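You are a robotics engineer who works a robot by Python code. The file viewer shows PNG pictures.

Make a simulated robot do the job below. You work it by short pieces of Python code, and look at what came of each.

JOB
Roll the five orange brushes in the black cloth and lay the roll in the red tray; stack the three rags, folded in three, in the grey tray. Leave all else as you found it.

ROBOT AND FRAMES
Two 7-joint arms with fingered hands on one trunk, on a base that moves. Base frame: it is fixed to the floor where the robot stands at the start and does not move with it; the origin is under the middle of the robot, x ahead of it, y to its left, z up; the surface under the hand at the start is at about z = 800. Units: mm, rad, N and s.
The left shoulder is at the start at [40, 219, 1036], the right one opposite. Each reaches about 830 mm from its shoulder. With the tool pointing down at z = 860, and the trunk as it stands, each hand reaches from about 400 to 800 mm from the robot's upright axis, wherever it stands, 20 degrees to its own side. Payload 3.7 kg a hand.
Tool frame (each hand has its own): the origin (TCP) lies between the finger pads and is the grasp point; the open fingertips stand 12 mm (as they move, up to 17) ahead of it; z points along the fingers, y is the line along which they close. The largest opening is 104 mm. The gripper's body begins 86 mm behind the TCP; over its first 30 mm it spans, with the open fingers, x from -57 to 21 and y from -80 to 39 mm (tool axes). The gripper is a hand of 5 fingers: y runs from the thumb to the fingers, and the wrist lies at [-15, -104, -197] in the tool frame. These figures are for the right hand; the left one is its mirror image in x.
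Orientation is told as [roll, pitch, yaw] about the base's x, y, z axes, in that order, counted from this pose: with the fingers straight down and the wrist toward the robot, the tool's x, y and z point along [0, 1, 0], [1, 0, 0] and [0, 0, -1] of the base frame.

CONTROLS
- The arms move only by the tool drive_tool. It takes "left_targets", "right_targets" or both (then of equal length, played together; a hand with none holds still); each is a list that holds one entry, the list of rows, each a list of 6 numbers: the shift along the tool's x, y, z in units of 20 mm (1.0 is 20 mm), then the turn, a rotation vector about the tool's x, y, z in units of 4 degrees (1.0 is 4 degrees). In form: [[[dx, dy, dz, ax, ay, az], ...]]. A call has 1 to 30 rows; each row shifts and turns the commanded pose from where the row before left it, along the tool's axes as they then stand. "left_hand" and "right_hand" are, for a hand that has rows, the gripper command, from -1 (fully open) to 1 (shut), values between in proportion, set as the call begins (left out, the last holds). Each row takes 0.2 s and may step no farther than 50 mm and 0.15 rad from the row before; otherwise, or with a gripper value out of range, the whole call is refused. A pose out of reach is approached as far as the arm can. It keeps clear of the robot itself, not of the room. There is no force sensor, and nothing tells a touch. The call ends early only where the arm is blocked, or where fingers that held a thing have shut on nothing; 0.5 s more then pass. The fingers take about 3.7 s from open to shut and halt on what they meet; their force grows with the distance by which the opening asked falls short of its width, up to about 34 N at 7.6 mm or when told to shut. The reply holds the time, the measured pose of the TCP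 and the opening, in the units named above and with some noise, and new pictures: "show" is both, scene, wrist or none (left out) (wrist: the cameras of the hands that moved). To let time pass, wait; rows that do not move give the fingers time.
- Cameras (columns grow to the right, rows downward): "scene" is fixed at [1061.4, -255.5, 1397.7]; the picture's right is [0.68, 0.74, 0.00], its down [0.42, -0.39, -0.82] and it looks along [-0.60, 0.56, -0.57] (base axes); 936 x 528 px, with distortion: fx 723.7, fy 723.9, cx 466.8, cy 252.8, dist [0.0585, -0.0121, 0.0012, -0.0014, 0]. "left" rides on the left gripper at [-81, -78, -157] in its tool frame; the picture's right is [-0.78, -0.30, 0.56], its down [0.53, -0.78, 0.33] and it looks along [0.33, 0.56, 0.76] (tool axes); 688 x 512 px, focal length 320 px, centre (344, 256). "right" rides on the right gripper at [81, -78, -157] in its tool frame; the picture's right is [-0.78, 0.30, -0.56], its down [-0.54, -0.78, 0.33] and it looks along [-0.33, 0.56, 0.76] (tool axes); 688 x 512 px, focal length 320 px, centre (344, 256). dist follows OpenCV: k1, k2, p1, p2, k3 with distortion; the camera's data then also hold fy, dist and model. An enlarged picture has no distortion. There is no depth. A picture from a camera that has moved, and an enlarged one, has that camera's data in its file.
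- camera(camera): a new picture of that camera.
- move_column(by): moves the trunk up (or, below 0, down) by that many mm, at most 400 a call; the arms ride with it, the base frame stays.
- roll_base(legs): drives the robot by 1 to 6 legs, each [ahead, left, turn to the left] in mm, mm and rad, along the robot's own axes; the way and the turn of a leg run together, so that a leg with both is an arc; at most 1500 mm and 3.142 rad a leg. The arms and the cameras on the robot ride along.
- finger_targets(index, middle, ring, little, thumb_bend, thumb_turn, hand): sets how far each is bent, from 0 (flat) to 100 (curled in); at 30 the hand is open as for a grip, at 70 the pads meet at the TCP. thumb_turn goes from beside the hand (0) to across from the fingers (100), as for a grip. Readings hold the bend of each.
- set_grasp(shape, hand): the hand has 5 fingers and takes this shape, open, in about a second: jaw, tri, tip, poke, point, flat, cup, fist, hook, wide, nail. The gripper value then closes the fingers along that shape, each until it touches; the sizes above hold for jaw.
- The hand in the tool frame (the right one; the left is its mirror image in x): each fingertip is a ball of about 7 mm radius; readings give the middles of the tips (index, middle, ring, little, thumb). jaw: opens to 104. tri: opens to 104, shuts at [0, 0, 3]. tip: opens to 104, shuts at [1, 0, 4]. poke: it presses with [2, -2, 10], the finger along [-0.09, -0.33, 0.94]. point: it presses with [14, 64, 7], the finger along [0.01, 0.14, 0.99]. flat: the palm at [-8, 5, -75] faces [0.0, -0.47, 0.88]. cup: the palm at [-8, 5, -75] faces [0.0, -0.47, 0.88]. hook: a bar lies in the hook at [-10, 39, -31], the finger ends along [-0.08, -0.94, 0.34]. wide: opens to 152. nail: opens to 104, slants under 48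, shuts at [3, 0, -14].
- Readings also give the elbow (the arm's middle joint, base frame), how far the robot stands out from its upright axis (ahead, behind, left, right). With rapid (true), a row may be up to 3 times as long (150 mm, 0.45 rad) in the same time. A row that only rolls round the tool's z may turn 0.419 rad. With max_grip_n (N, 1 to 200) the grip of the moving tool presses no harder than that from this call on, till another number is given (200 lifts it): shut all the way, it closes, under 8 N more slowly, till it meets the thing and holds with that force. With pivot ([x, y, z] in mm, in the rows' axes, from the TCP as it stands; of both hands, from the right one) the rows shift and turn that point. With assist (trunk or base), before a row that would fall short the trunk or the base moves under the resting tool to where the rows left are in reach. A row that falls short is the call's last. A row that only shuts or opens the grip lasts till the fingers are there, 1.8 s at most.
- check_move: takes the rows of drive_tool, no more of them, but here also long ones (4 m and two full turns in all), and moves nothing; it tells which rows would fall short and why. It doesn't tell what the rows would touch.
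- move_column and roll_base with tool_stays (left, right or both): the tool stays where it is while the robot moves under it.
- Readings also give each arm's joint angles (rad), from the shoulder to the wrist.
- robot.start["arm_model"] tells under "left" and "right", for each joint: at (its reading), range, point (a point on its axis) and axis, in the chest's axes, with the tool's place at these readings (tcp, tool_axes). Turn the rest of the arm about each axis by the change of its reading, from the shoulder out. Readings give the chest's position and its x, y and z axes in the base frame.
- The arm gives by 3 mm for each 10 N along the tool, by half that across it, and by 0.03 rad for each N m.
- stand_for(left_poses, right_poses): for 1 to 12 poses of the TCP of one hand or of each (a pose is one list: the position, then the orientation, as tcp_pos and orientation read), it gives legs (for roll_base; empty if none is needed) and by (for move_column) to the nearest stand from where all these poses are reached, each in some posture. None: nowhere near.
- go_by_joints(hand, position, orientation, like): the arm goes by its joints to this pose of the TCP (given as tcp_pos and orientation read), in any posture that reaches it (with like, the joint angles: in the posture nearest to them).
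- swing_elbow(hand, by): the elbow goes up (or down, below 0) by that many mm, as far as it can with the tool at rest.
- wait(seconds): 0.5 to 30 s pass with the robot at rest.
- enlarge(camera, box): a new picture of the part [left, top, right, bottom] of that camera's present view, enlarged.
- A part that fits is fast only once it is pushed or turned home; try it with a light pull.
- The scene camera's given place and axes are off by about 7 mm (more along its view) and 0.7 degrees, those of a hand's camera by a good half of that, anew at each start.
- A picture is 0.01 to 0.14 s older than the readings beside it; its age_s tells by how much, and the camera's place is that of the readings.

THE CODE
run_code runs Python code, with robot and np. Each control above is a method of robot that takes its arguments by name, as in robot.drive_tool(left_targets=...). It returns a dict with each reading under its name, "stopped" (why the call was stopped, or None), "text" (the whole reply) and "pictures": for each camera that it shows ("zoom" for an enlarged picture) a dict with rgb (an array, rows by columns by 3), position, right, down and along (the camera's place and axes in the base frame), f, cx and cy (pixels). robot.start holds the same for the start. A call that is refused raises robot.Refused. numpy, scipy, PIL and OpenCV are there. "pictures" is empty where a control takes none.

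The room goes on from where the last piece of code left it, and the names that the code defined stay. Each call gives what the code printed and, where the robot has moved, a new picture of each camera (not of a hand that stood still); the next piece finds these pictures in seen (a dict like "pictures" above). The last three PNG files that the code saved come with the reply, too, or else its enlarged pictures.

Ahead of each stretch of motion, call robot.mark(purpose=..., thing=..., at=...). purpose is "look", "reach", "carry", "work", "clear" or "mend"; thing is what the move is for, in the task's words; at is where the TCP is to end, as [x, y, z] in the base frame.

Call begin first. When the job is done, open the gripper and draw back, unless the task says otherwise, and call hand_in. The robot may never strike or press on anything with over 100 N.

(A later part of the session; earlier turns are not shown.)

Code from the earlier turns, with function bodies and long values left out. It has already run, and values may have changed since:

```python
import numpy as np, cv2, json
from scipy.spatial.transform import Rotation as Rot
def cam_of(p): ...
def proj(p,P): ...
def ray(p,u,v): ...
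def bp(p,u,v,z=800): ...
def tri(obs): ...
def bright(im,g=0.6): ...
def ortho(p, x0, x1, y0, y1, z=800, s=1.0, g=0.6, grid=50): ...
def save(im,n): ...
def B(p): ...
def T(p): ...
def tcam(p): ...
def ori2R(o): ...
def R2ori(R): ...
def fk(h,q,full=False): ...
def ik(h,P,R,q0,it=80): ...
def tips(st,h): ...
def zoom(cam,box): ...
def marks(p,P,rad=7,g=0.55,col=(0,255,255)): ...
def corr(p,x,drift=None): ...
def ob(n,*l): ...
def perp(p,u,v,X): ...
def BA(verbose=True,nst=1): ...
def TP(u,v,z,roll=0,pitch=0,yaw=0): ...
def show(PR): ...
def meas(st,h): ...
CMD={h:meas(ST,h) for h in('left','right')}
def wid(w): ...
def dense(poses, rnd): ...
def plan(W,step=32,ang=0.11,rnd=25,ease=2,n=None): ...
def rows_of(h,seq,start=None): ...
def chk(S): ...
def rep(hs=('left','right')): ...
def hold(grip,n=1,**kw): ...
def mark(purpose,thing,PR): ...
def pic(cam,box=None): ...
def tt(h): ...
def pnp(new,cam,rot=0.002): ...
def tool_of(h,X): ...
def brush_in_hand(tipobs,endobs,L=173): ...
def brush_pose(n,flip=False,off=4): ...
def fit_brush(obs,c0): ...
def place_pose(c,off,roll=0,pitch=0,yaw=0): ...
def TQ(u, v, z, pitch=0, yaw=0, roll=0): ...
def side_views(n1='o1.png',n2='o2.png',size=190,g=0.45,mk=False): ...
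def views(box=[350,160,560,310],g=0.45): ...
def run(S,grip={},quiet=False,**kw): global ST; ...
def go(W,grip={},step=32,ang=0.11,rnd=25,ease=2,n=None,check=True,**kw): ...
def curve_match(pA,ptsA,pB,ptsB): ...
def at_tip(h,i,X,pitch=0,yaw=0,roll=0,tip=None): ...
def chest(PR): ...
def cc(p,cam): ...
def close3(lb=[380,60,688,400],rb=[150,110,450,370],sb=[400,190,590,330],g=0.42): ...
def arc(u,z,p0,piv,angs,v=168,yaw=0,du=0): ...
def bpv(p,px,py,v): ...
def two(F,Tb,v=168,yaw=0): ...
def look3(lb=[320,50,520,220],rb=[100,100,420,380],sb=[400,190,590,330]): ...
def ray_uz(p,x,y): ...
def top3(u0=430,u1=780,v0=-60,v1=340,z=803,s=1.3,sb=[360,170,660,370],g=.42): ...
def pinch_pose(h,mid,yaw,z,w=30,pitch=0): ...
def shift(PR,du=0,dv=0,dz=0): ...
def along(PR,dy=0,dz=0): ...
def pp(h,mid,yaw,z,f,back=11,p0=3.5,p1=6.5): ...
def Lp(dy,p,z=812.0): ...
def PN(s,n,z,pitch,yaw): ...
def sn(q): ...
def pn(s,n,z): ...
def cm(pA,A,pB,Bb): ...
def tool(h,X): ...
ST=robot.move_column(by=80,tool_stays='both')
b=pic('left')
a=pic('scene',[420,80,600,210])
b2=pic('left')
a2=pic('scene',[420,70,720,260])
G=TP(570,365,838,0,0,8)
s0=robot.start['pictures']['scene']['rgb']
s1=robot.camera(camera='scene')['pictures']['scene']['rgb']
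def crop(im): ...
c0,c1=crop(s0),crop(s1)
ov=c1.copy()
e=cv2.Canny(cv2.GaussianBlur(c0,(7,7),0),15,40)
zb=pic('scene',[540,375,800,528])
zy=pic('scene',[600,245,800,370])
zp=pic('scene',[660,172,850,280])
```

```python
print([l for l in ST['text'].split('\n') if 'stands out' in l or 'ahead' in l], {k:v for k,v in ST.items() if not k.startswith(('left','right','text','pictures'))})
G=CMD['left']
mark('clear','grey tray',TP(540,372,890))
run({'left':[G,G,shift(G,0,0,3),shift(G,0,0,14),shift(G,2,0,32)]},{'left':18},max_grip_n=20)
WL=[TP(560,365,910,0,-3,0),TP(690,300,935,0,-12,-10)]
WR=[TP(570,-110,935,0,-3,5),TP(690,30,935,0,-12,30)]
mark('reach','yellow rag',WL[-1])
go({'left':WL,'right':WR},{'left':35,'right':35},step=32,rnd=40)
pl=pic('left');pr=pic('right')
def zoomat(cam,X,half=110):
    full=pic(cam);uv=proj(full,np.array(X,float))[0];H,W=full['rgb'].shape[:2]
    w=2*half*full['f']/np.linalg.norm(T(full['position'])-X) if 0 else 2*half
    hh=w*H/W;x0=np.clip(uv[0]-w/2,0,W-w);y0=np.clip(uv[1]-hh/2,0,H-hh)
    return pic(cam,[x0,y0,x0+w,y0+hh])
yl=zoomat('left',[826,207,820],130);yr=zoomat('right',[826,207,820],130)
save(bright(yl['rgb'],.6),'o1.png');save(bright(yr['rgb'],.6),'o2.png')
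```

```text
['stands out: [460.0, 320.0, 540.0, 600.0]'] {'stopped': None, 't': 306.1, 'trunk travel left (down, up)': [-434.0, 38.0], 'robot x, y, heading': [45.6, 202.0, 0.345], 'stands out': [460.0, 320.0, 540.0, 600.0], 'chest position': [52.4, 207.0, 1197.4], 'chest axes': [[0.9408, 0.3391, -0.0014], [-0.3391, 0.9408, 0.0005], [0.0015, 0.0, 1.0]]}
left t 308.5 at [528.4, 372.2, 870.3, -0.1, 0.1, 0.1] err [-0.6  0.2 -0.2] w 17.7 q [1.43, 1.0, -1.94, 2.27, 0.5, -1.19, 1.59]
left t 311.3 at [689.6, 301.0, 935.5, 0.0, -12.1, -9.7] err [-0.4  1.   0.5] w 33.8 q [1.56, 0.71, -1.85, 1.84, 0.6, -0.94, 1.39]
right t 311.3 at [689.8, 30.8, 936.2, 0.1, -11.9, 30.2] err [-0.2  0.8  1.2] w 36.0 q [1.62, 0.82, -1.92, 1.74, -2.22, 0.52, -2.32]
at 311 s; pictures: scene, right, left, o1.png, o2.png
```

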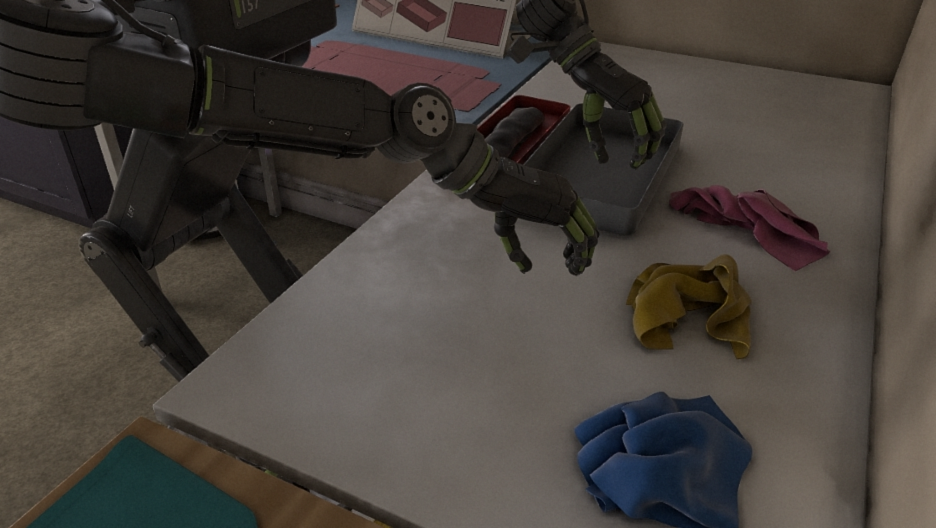

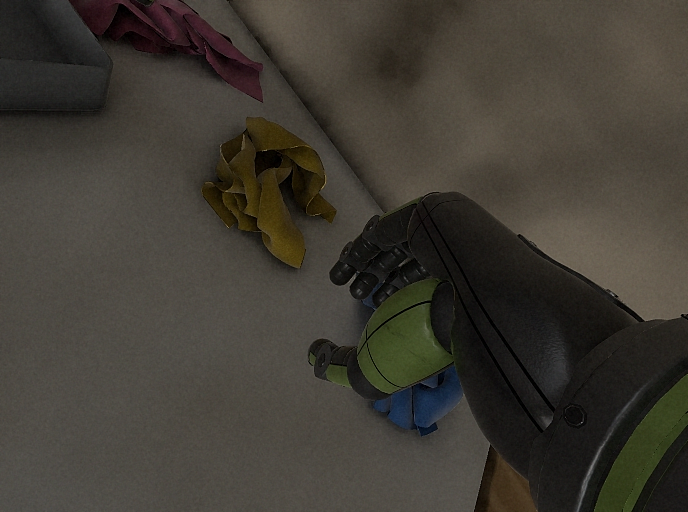

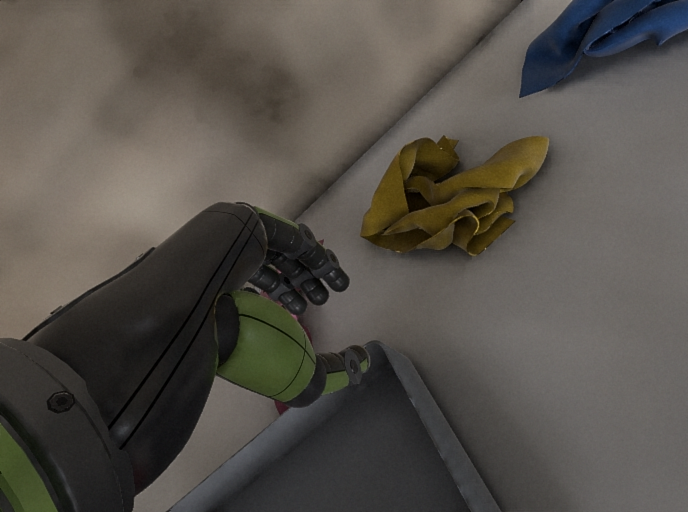

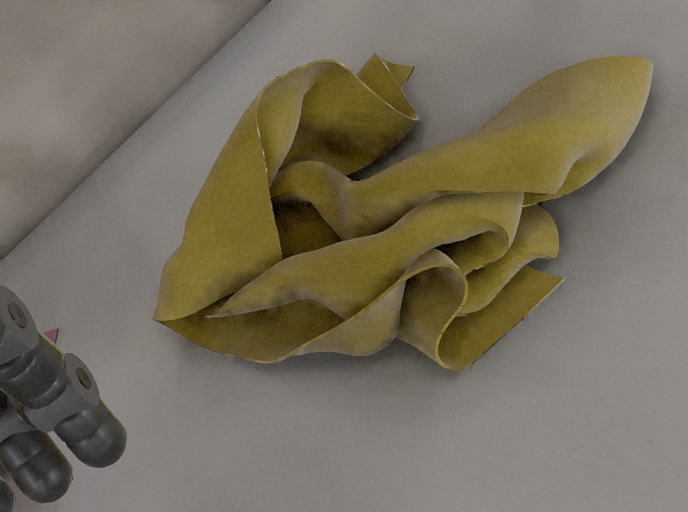

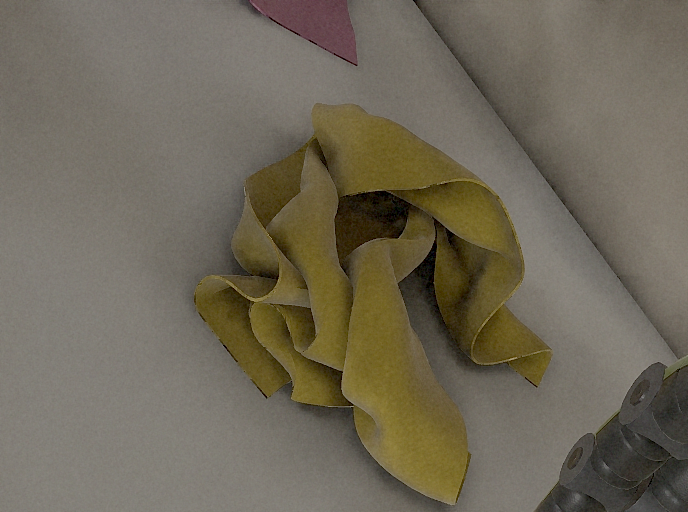

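```python
for nm,L in dict(K1=[(zy,163,250),(yl,564,279),(yr,267,398)],K2=[(zy,625,476),(yl,414,67),(yr,537,387)],K3=[(zy,360,436),(yr,470,453)],K2b=[(zy,598,403),(yl,418,117)],loop=[(yl,455,370),(yr,196,295)],K5=[(zy,185,265),(yr,292,400),(yl,557,257)],far=[(yl,155,320),(yr,315,103)]).items():
    q,e=tri(L);print(nm,q.round(),e)
print('K4',[bp(zy,410,290,z).round() for z in (810,825,840)])
yl2=zoomat('left',[790,190,815],65);yr2=zoomat('right',[795,185,815],65);ys2=pic('scene',[610,255,730,365])
save(np.hstack([bright(yl2['rgb'],.55),bright(yr2['rgb'],.5)]),'o1.png');save(bright(ys2['rgb'],.55),'o2.png')
save(np.hstack([ortho(p,730,930,90,320,z=815,s=2.6,g=.55,grid=20) for p in (yl,yr,zy)]),'o3.png')
```

```text
K1 [761. 159. 802.] [2.4, 2.0, 1.8]
K2 [908. 120. 802.] [2.2, 2.3, 1.5]
K3 [837. 104. 800.] [2.1, 2.1]
K2b [891. 139. 802.] [5.8, 5.8]
loop [756. 208. 810.] [0.5, 0.5]
K5 [770. 155. 803.] [2.8, 1.9, 2.0]
far [860. 285. 833.] [1.3, 1.3]
K4 [array([834., 162., 810.]), array([836., 142., 825.]), array([838., 122., 840.])]
at 311 s; pictures: o1.png, o2.png, o3.png
```

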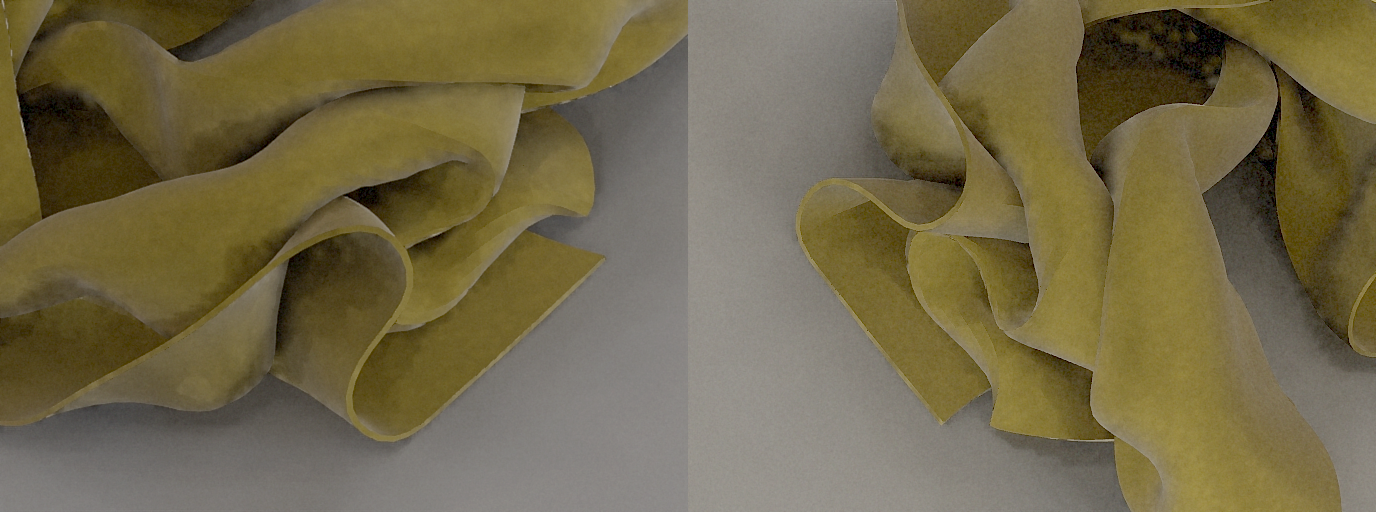

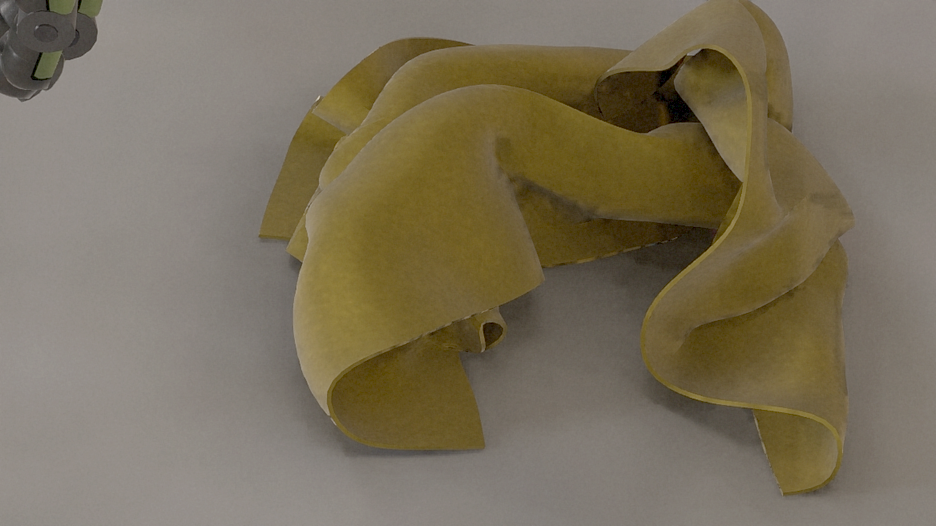

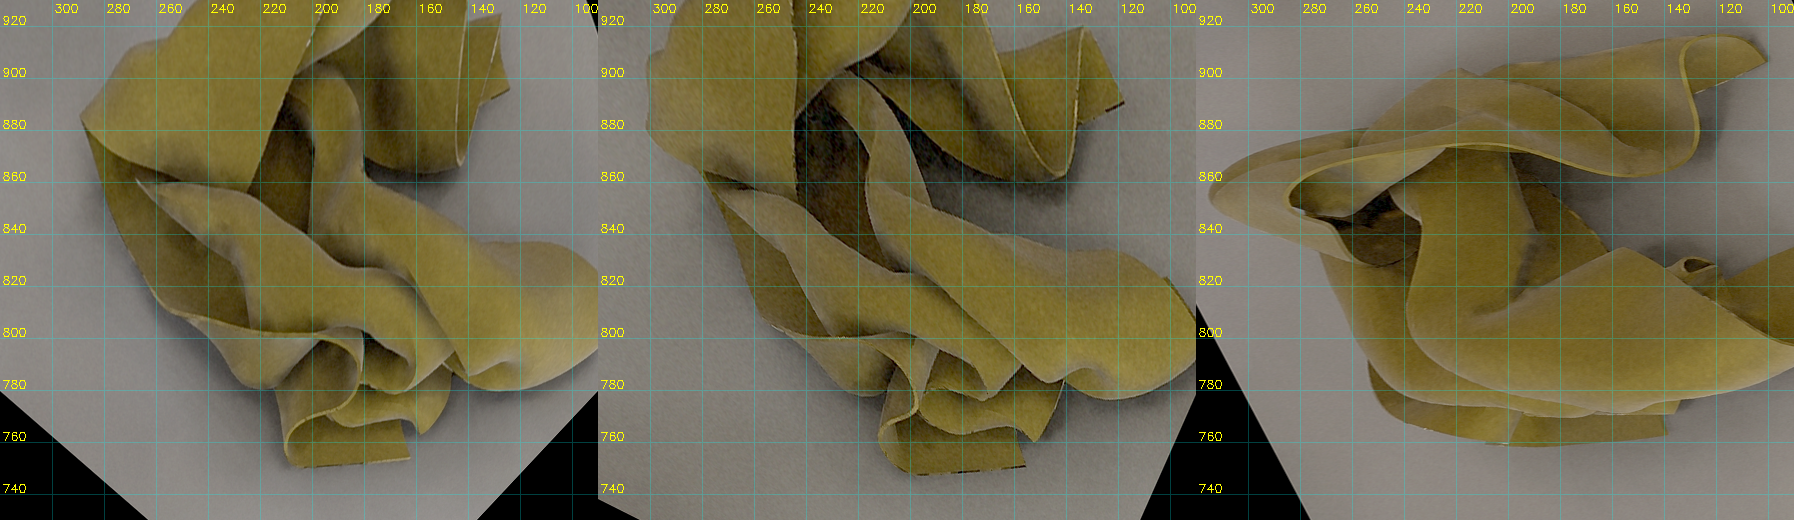

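```python
yl3=zoomat('left',[812,115,815],45);yr3=zoomat('right',[812,115,815],45)
save(np.hstack([bright(yl3['rgb'],.55),bright(yr3['rgb'],.5)]),'o1.png')
arch=[(484,447),(420,449),(365,446),(338,428),(328,400),(340,375),(380,352),(440,328),(500,303),(543,282)]
for z in (802,810,820,830): print(z,[bp(ys2,x,y,z)[:2].round().tolist() for x,y in arch])
```

```text
802 [[836.0, 99.0], [822.0, 91.0], [809.0, 85.0], [801.0, 89.0], [796.0, 98.0], [796.0, 109.0], [802.0, 123.0], [814.0, 140.0], [825.0, 158.0], [834.0, 172.0]]
810 [[837.0, 89.0], [823.0, 81.0], [810.0, 76.0], [802.0, 79.0], [797.0, 89.0], [797.0, 99.0], [804.0, 113.0], [815.0, 130.0], [827.0, 148.0], [835.0, 162.0]]
820 [[838.0, 78.0], [824.0, 69.0], [812.0, 64.0], [804.0, 68.0], [799.0, 77.0], [799.0, 87.0], [806.0, 101.0], [817.0, 117.0], [828.0, 135.0], [836.0, 149.0]]
830 [[839.0, 66.0], [826.0, 58.0], [814.0, 53.0], [806.0, 56.0], [801.0, 65.0], [801.0, 75.0], [807.0, 89.0], [818.0, 105.0], [829.0, 122.0], [837.0, 135.0]]
at 311 s; pictures: o1.png
```

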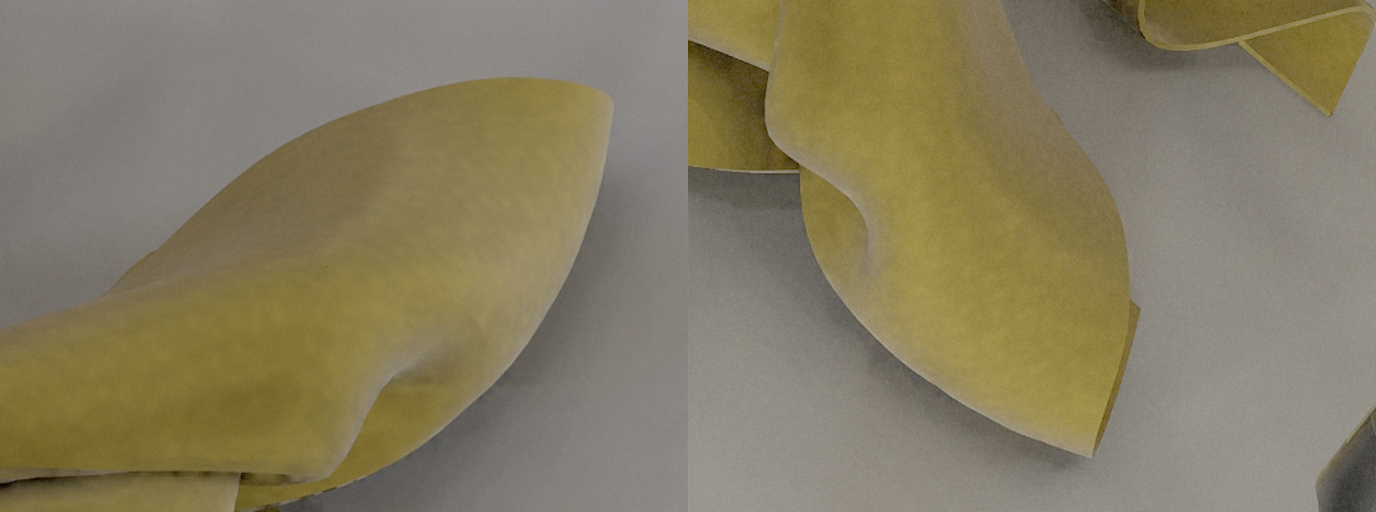

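```python
G=TP(797,99,818,0,-3,6)
WR=[TP(770,85,890,0,-8,15),TP(797,99,860,0,-4,7),TP(797,99,842,0,-3,6)]
S=plan({'right':WR+[G,TP(780,105,950,0,-15,6),TP(690,110,1120,0,-35,10),TP(650,110,1230,0,-50,15)]},step=45);print(len(S['right']),chk(S)['text'].split('\n')[0][:400])
mark('reach','yellow rag',G)
go({'right':WR},{'right':44},step=28)
yl3=zoomat('left',[800,105,815],70);yr3=zoomat('right',[800,105,815],90)
save(np.hstack([bright(yl3['rgb'],.55),bright(yr3['rgb'],.5)]),'o1.png');a=pic('scene',[570,255,750,380]);save(bright(a['rgb'],.55),'o2.png');print(tt('right').round())
```

```text
17 every row is in reach
right t 314.0 at [797.3, 98.5, 843.2, -0.3, -3.3, 6.0] err [ 0.3 -0.5  1.2] w 43.4 q [1.4, 0.24, -1.85, 0.97, -2.17, 0.72, -2.13]
[[826. 108. 841.]
 [827.  90. 841.]
 [830.  75. 845.]
 [834.  59. 857.]
 [767.  96. 839.]]
at 314 s; pictures: scene, right, o1.png, o2.png
```

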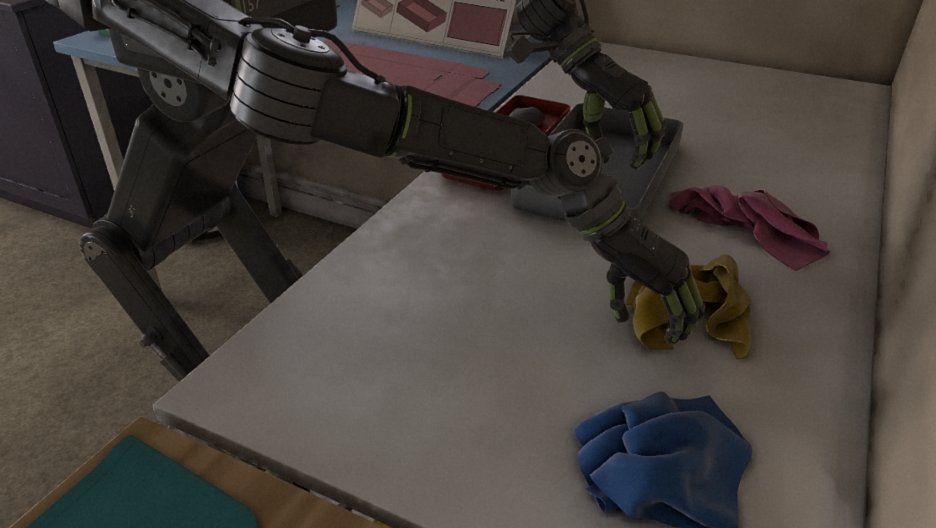

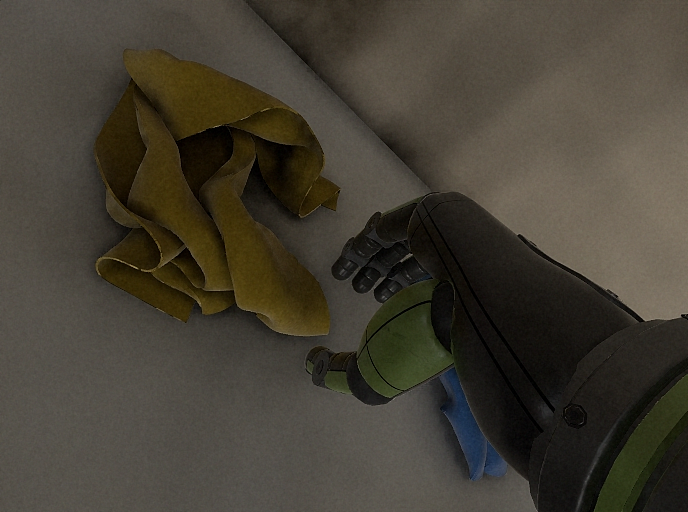

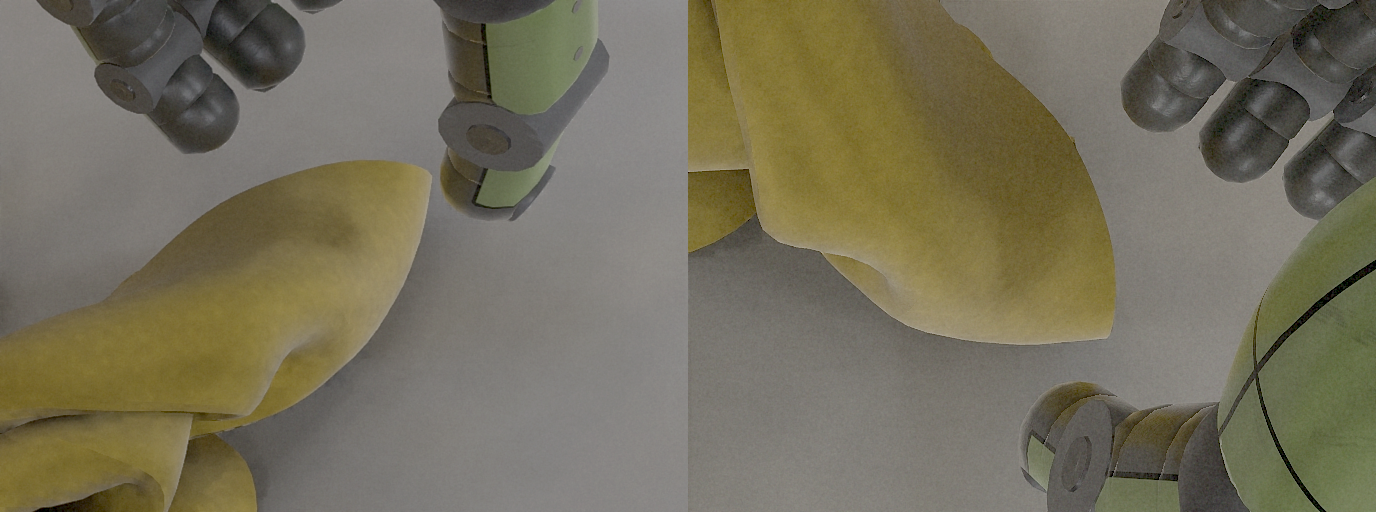

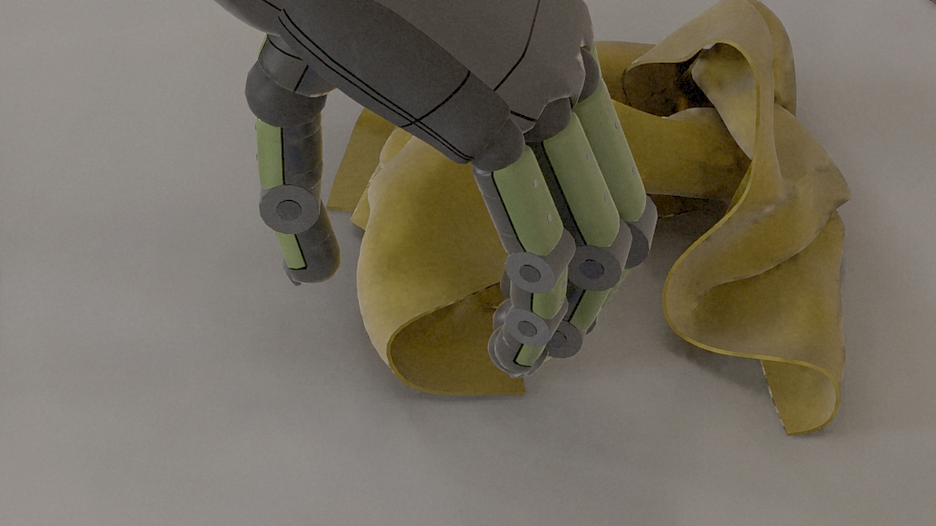

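```python
q,e=tri([(yl3,431,178),(yr3,1110-688,337)]);print(q.round(1),e)
G=TP(q[0]-3,q[1]+13,817.5,0,-2,6);print(show(G))
go({'right':[G]},step=14,ease=1)
run({'right':[G]*9},{'right':0},max_grip_n=20)
yl3=zoomat('left',[800,105,815],70);yr3=zoomat('right',[800,105,815],90)
save(np.hstack([bright(yl3['rgb'],.55),bright(yr3['rgb'],.5)]),'o1.png');a=pic('scene',[570,255,750,380]);save(bright(a['rgb'],.55),'o2.png');print(tt('right').round())
```

```text
[789.2  92.2 829. ] [0.1, 0.1]
[786.2, 105.2, 817.5, 0.0, -2.0, 6.0]
right t 314.8 at [786.5, 104.8, 818.2, -0.2, -2.0, 6.0] err [ 0.2 -0.4  0.7] w 43.4 q [1.36, 0.22, -1.86, 0.95, -2.18, 0.71, -2.1]
right t 319.3 at [786.4, 105.0, 818.7, -0.2, -2.0, 6.0] err [ 0.2 -0.3  1.2] w 0.0 q [1.36, 0.22, -1.86, 0.95, -2.18, 0.71, -2.1]
[[790. 110. 814.]
 [788.  92. 814.]
 [789.  78. 819.]
 [792.  62. 831.]
 [781. 103. 814.]]
at 321 s; pictures: scene, right, o1.png, o2.png
```

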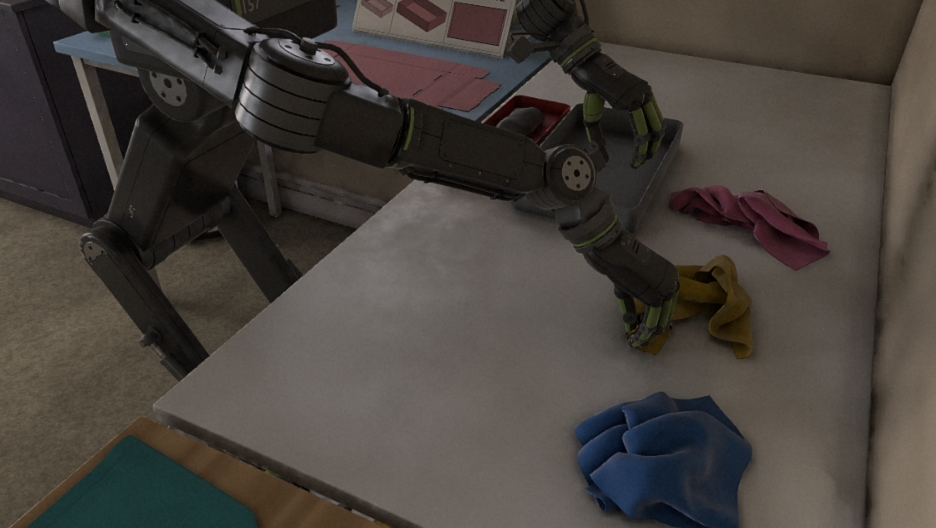

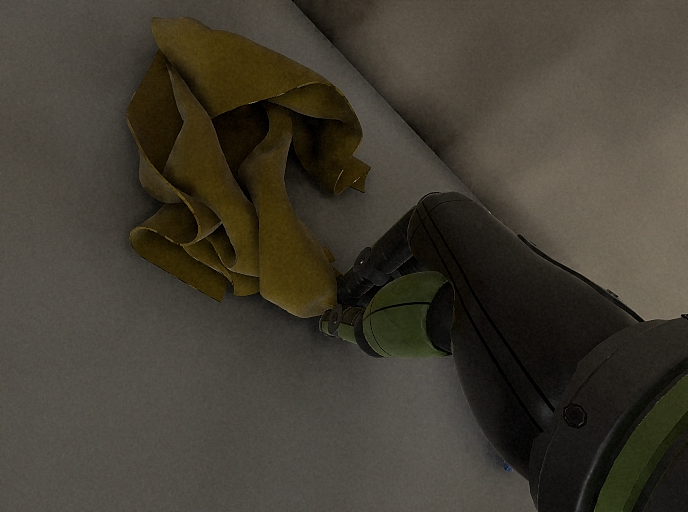

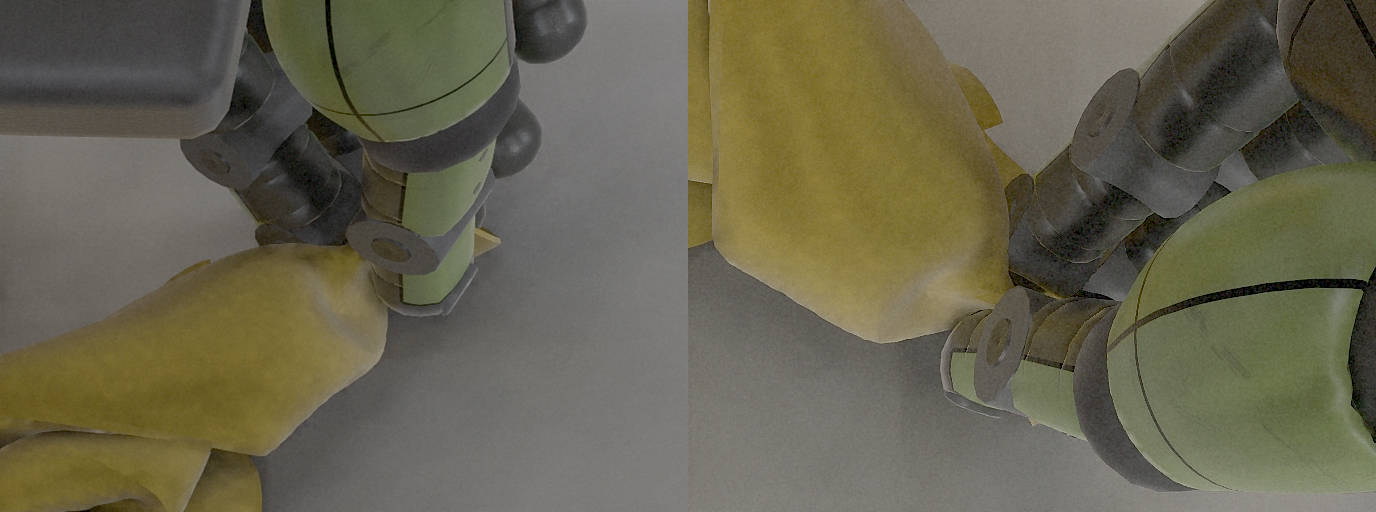

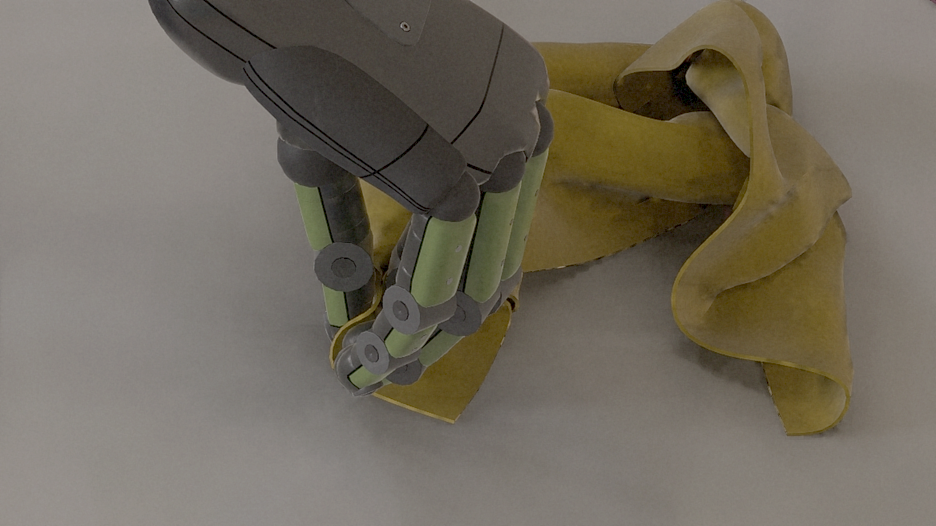

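```python
WR=[TP(788,110,880,0,-5,6),TP(780,115,1000,0,-15,6),TP(710,110,1140,0,-32,8),TP(660,100,1215,0,-42,10)]
WL=[TP(680,320,945,-8,-10,-8),TP(655,360,965,-25,-6,-5),TP(630,380,985,-42,-2,0),TP(620,380,995,-52,0,0)]
mark('carry','yellow rag',WR[-1])
go({'left':WL,'right':WR},step=32,rnd=50,ease=3)
robot.wait(seconds=1)
pl=pic('left');pr=pic('right');ps=pic('scene')
save(np.hstack([bright(pl['rgb'],.55),bright(pr['rgb'],.5)]),'o1.png');a=pic('scene',[400,0,760,330]);save(bright(a['rgb'],.55),'o2.png')
```

```text
left t 326.4 at [618.8, 380.4, 995.0, -52.2, 0.2, 0.1] err [-1.2  0.4  0. ] w 33.8 q [1.44, 1.27, -1.72, 1.87, 1.99, -0.32, 0.52]
right t 326.4 at [658.7, 100.8, 1215.0, -0.3, -42.0, 10.0] err [-1.3  0.8  0. ] w 0.0 q [1.96, 0.72, -1.65, 2.16, -2.61, 1.26, -1.62]
at 329 s; pictures: scene, right, left, o1.png, o2.png
```

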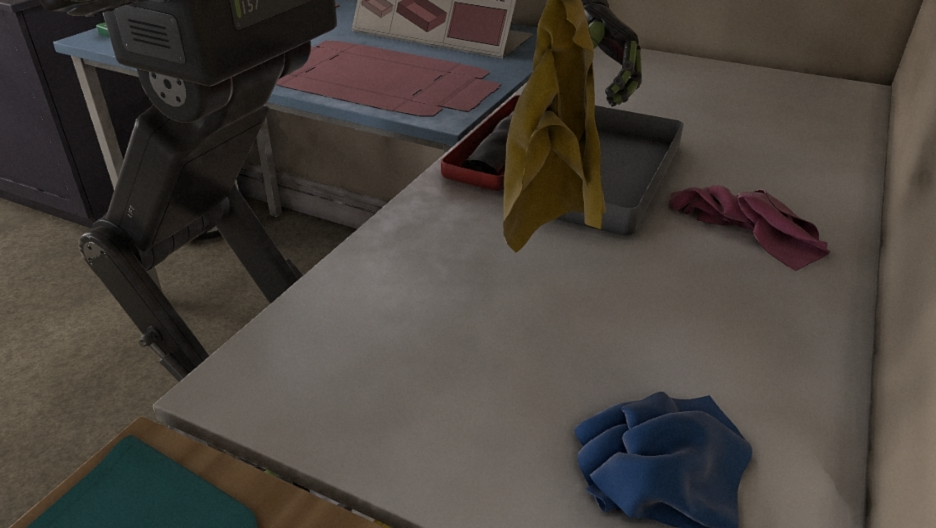

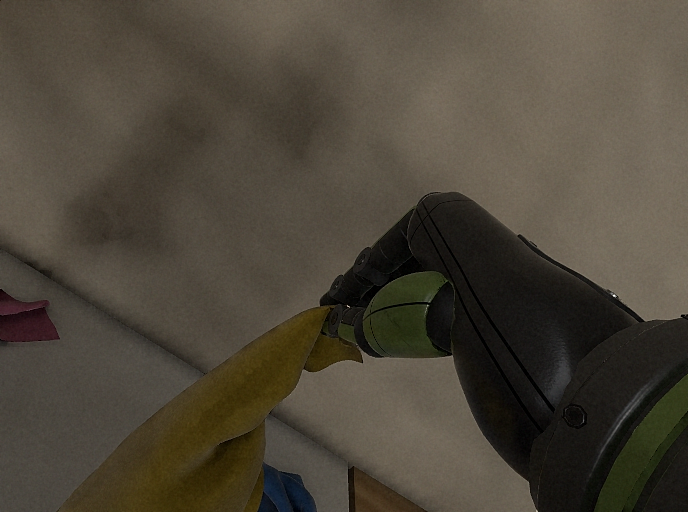

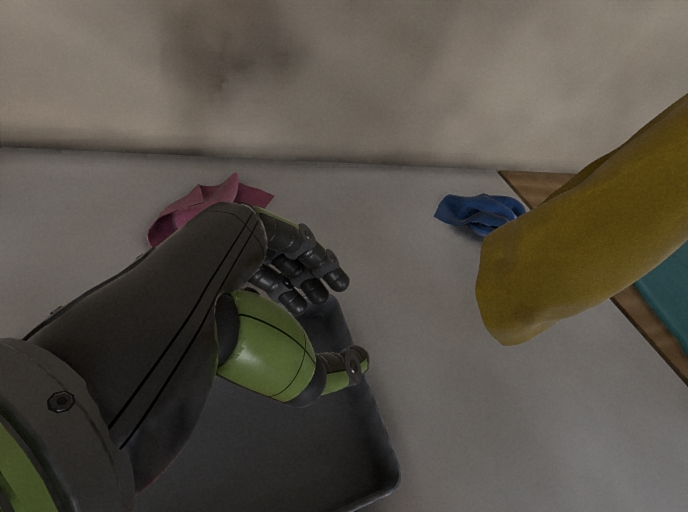

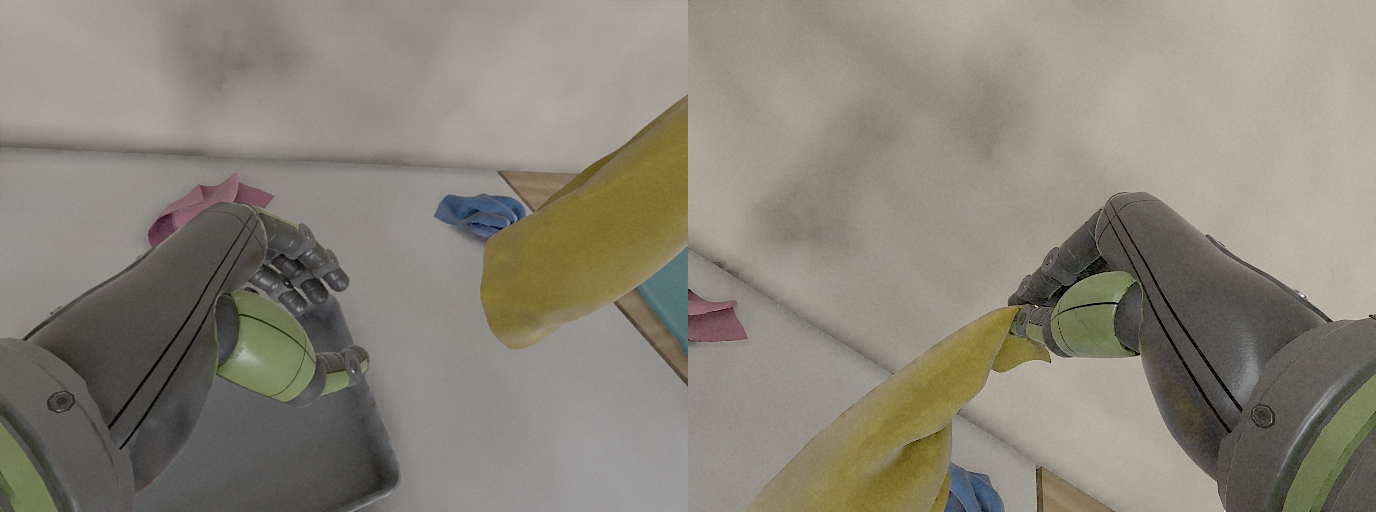

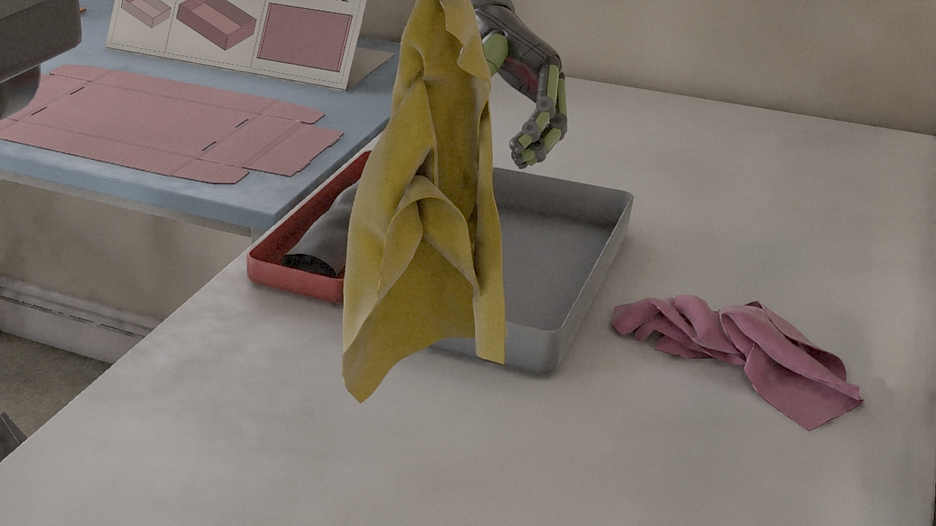

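```python
a1=pic('scene',[440,0,680,135]);a2=pic('scene',[440,125,680,260])
save(np.vstack([bright(a1['rgb'],.5),bright(a2['rgb'],.5)[38:]]),'o1.png')
l1=pic('left',[440,80,688,370]);r1=pic('right',[130,290,430,512]);save(np.hstack([bright(l1['rgb'],.55),bright(r1['rgb'],.5)]),'o2.png')
```

```text
at 329 s; pictures: o1.png, o2.png
```

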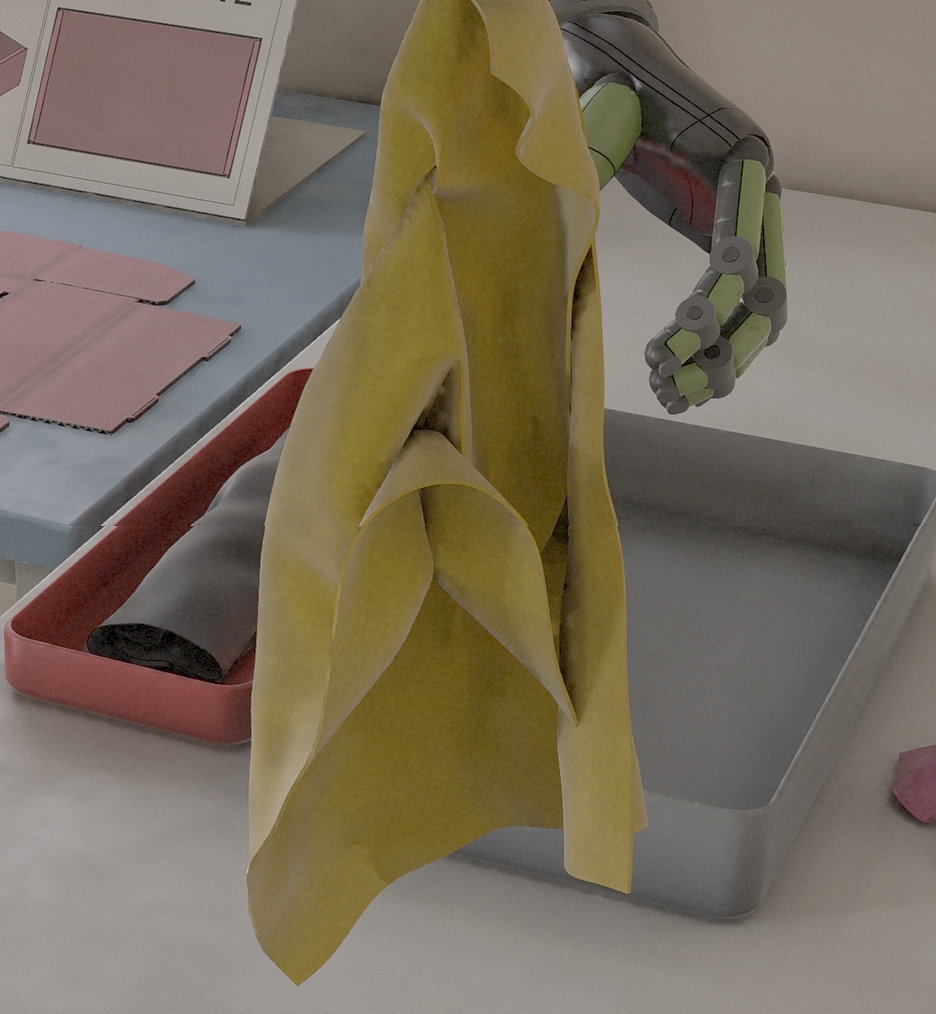

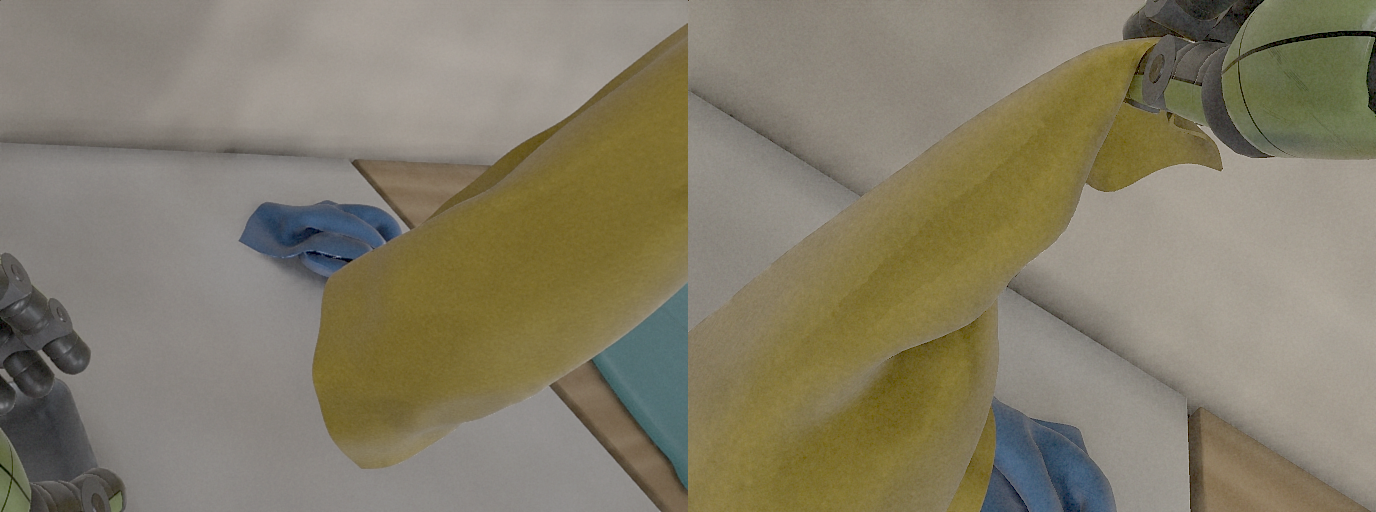

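```python
hold0=meas(ST,'right')
for nm,(p,x,y) in dict(B=(a2,577,722-528+38),D=(a2,630,892-490),C=(a2,297,985-490)).items():
    print(nm,[bpv(p,x,y,v).round().tolist() for v in (50,100,150)])
WR=[TP(660,100,1215,0,-42,70)]
mark('work','yellow rag',WR[-1])
go({'right':WR},ang=.08,ease=3)
robot.wait(seconds=1)
a3=pic('scene',[440,0,680,135]);a4=pic('scene',[440,125,680,260])
save(np.vstack([bright(a3['rgb'],.5),bright(a4['rgb'],.5)[38:]]),'o1.png')
l2=pic('left',[440,80,688,370]);r2=pic('right');save(np.hstack([bright(l2['rgb'],.55),bright(r2['rgb'],.5)]),'o2.png')
```

```text
B [[721.0, 50.0, 1023.0], [706.0, 100.0, 994.0], [692.0, 150.0, 966.0]]
D [[741.0, 50.0, 974.0], [728.0, 100.0, 942.0], [716.0, 150.0, 910.0]]
C [[644.0, 50.0, 912.0], [623.0, 100.0, 875.0], [603.0, 150.0, 838.0]]
right t 333.7 at [658.7, 100.2, 1215.4, 0.1, -41.9, 69.8] err [-1.3  0.2  0.4] w 0.0 q [2.39, 0.66, -2.52, 1.59, -2.43, -0.69, -1.83]
at 335 s; pictures: scene, right, o1.png, o2.png
```

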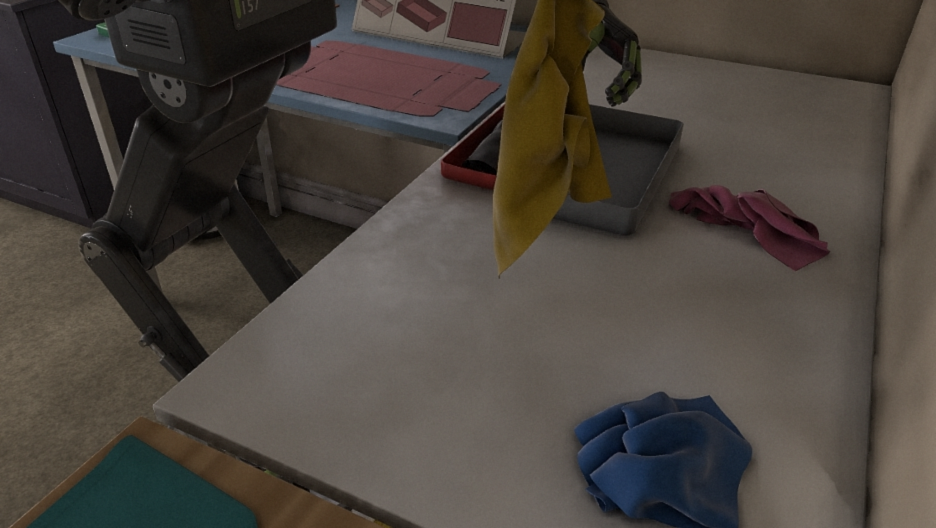

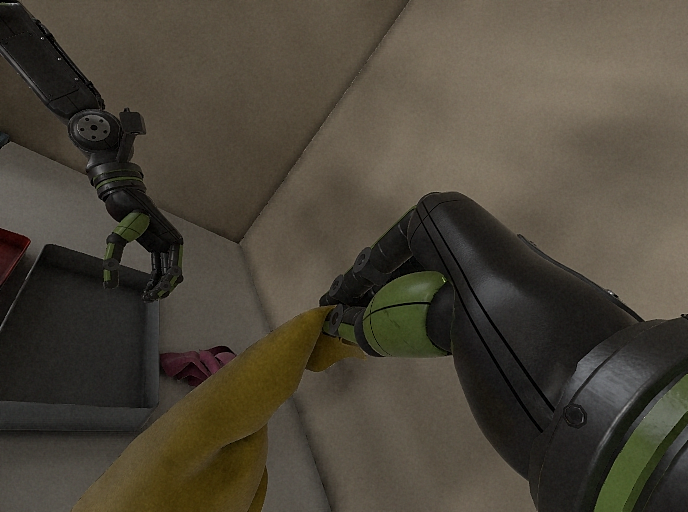

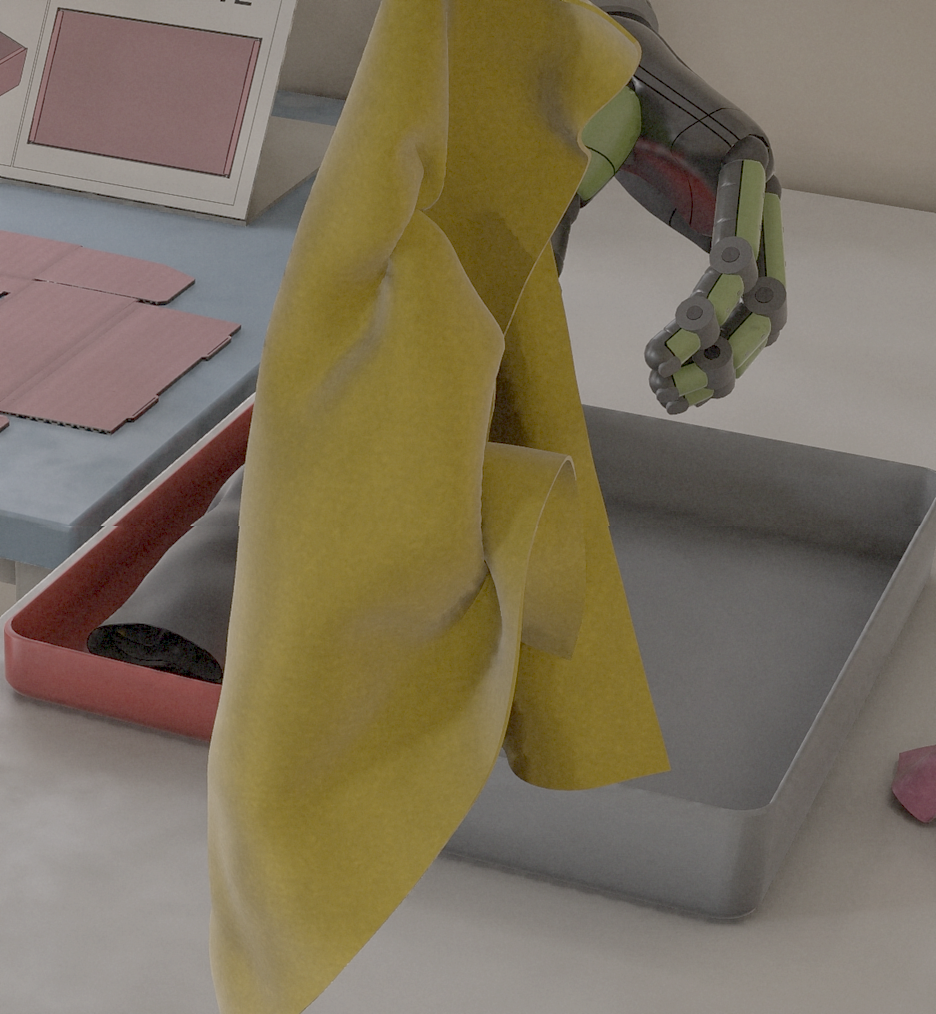

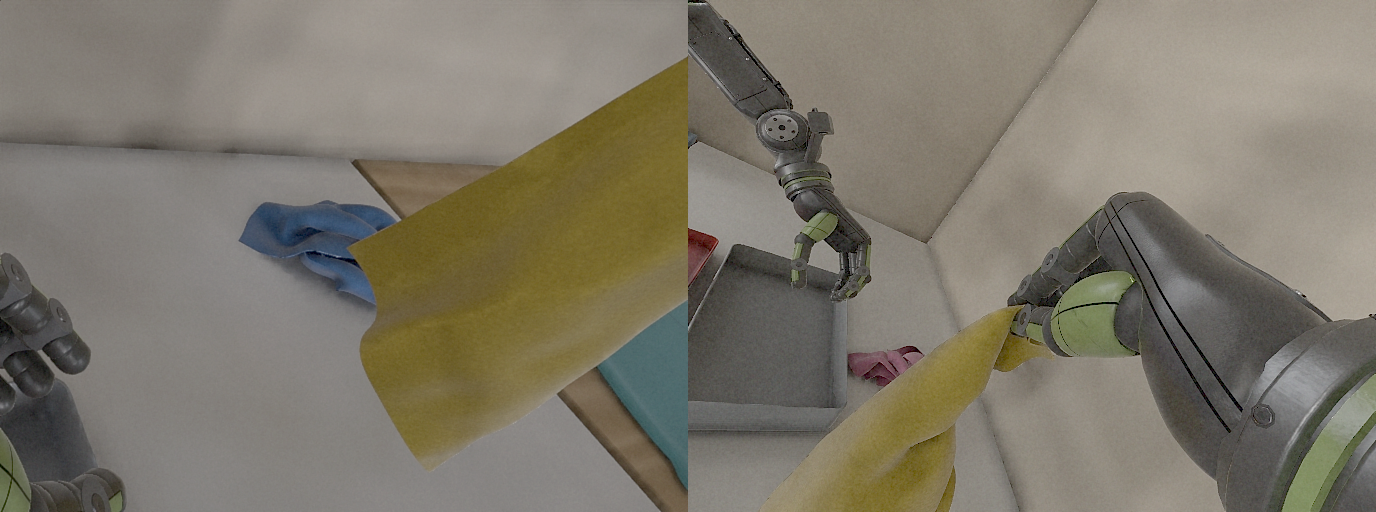

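```python
print([k for k in a4 if k!='rgb'])
def rotcam(p,c,deg):
    q=dict(p);Rz=Rot.from_euler('z',deg,degrees=True).as_matrix();c=np.array(c,float)
    q['position']=c+Rz@(np.array(p['position'])-c)
    for k in('right','down','along'):q[k]=Rz@np.array(p[k])
    return q
a2r=rotcam(a2,[658.7,100.5,0],59.8);a1r=rotcam(a1,[658.7,100.5,0],59.8)
print('D',tri([(a4,670,770-490),(l2,347,247)]),tri([(a4,670,770-490),(a2r,630,892-490)]))
print('B',tri([(a4,570,658-490),(a2r,577,722-490)]))
print('arch',tri([(a3,570,458),(a1r,440,485)]))
f=pic('scene');print('C',tri([(f,499,277),(l2,428,472)]),tri([(f,499,277),(a2r,297,985-490)]))
curve_match(a4,[(670,280),(620,293),(560,300),(520,288)],l2,[(347,247),(365,272),(377,310),(362,340),(365,375),(395,420),(428,472)])
curve_match(l2,[(347,247),(450,192),(560,132),(680,62)],a4,[(670,280),(640,150),(610,35)])
```

```text
['position', 'right', 'down', 'along', 'f', 'cx', 'cy', 'age_s']
D (array([726.00381501, 142.25597403, 962.06295039]), [1.2, 1.2]) (array([721.62695571, 152.38119869, 957.68499754]), [2.0, 2.0])
B (array([689.70646179, 139.11094808, 995.34060922]), [2.4, 2.4])
arch (array([ 697.83197326,   93.05114824, 1075.32709117]), [0.7, 0.7])
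C (array([609.40302984,  67.87051914, 853.42930702]), [5.8, 5.8]) (array([612.7454732 ,  72.86806018, 852.3937171 ]), [2.3, 2.3])
[724.9 141.8 961.7] [0.0, 0.0]
[711.6 135.3 956.8] [0.1, 0.1]
[693.1 134.8 949.5] [0.2, 0.2]
[676.2 147.2 942.8] [0.0, 0.0]
[726.  142.3 962.1] [1.2, 1.2]
[ 710.4  125.5 1022.6] [0.0, 0.0]
[ 712.6   81.8 1065.4] [1.6, 1.6]
[ 734.4   -2.8 1105. ] [4.0, 4.0]
at 335 s; pictures: none, as the robot has not moved
```

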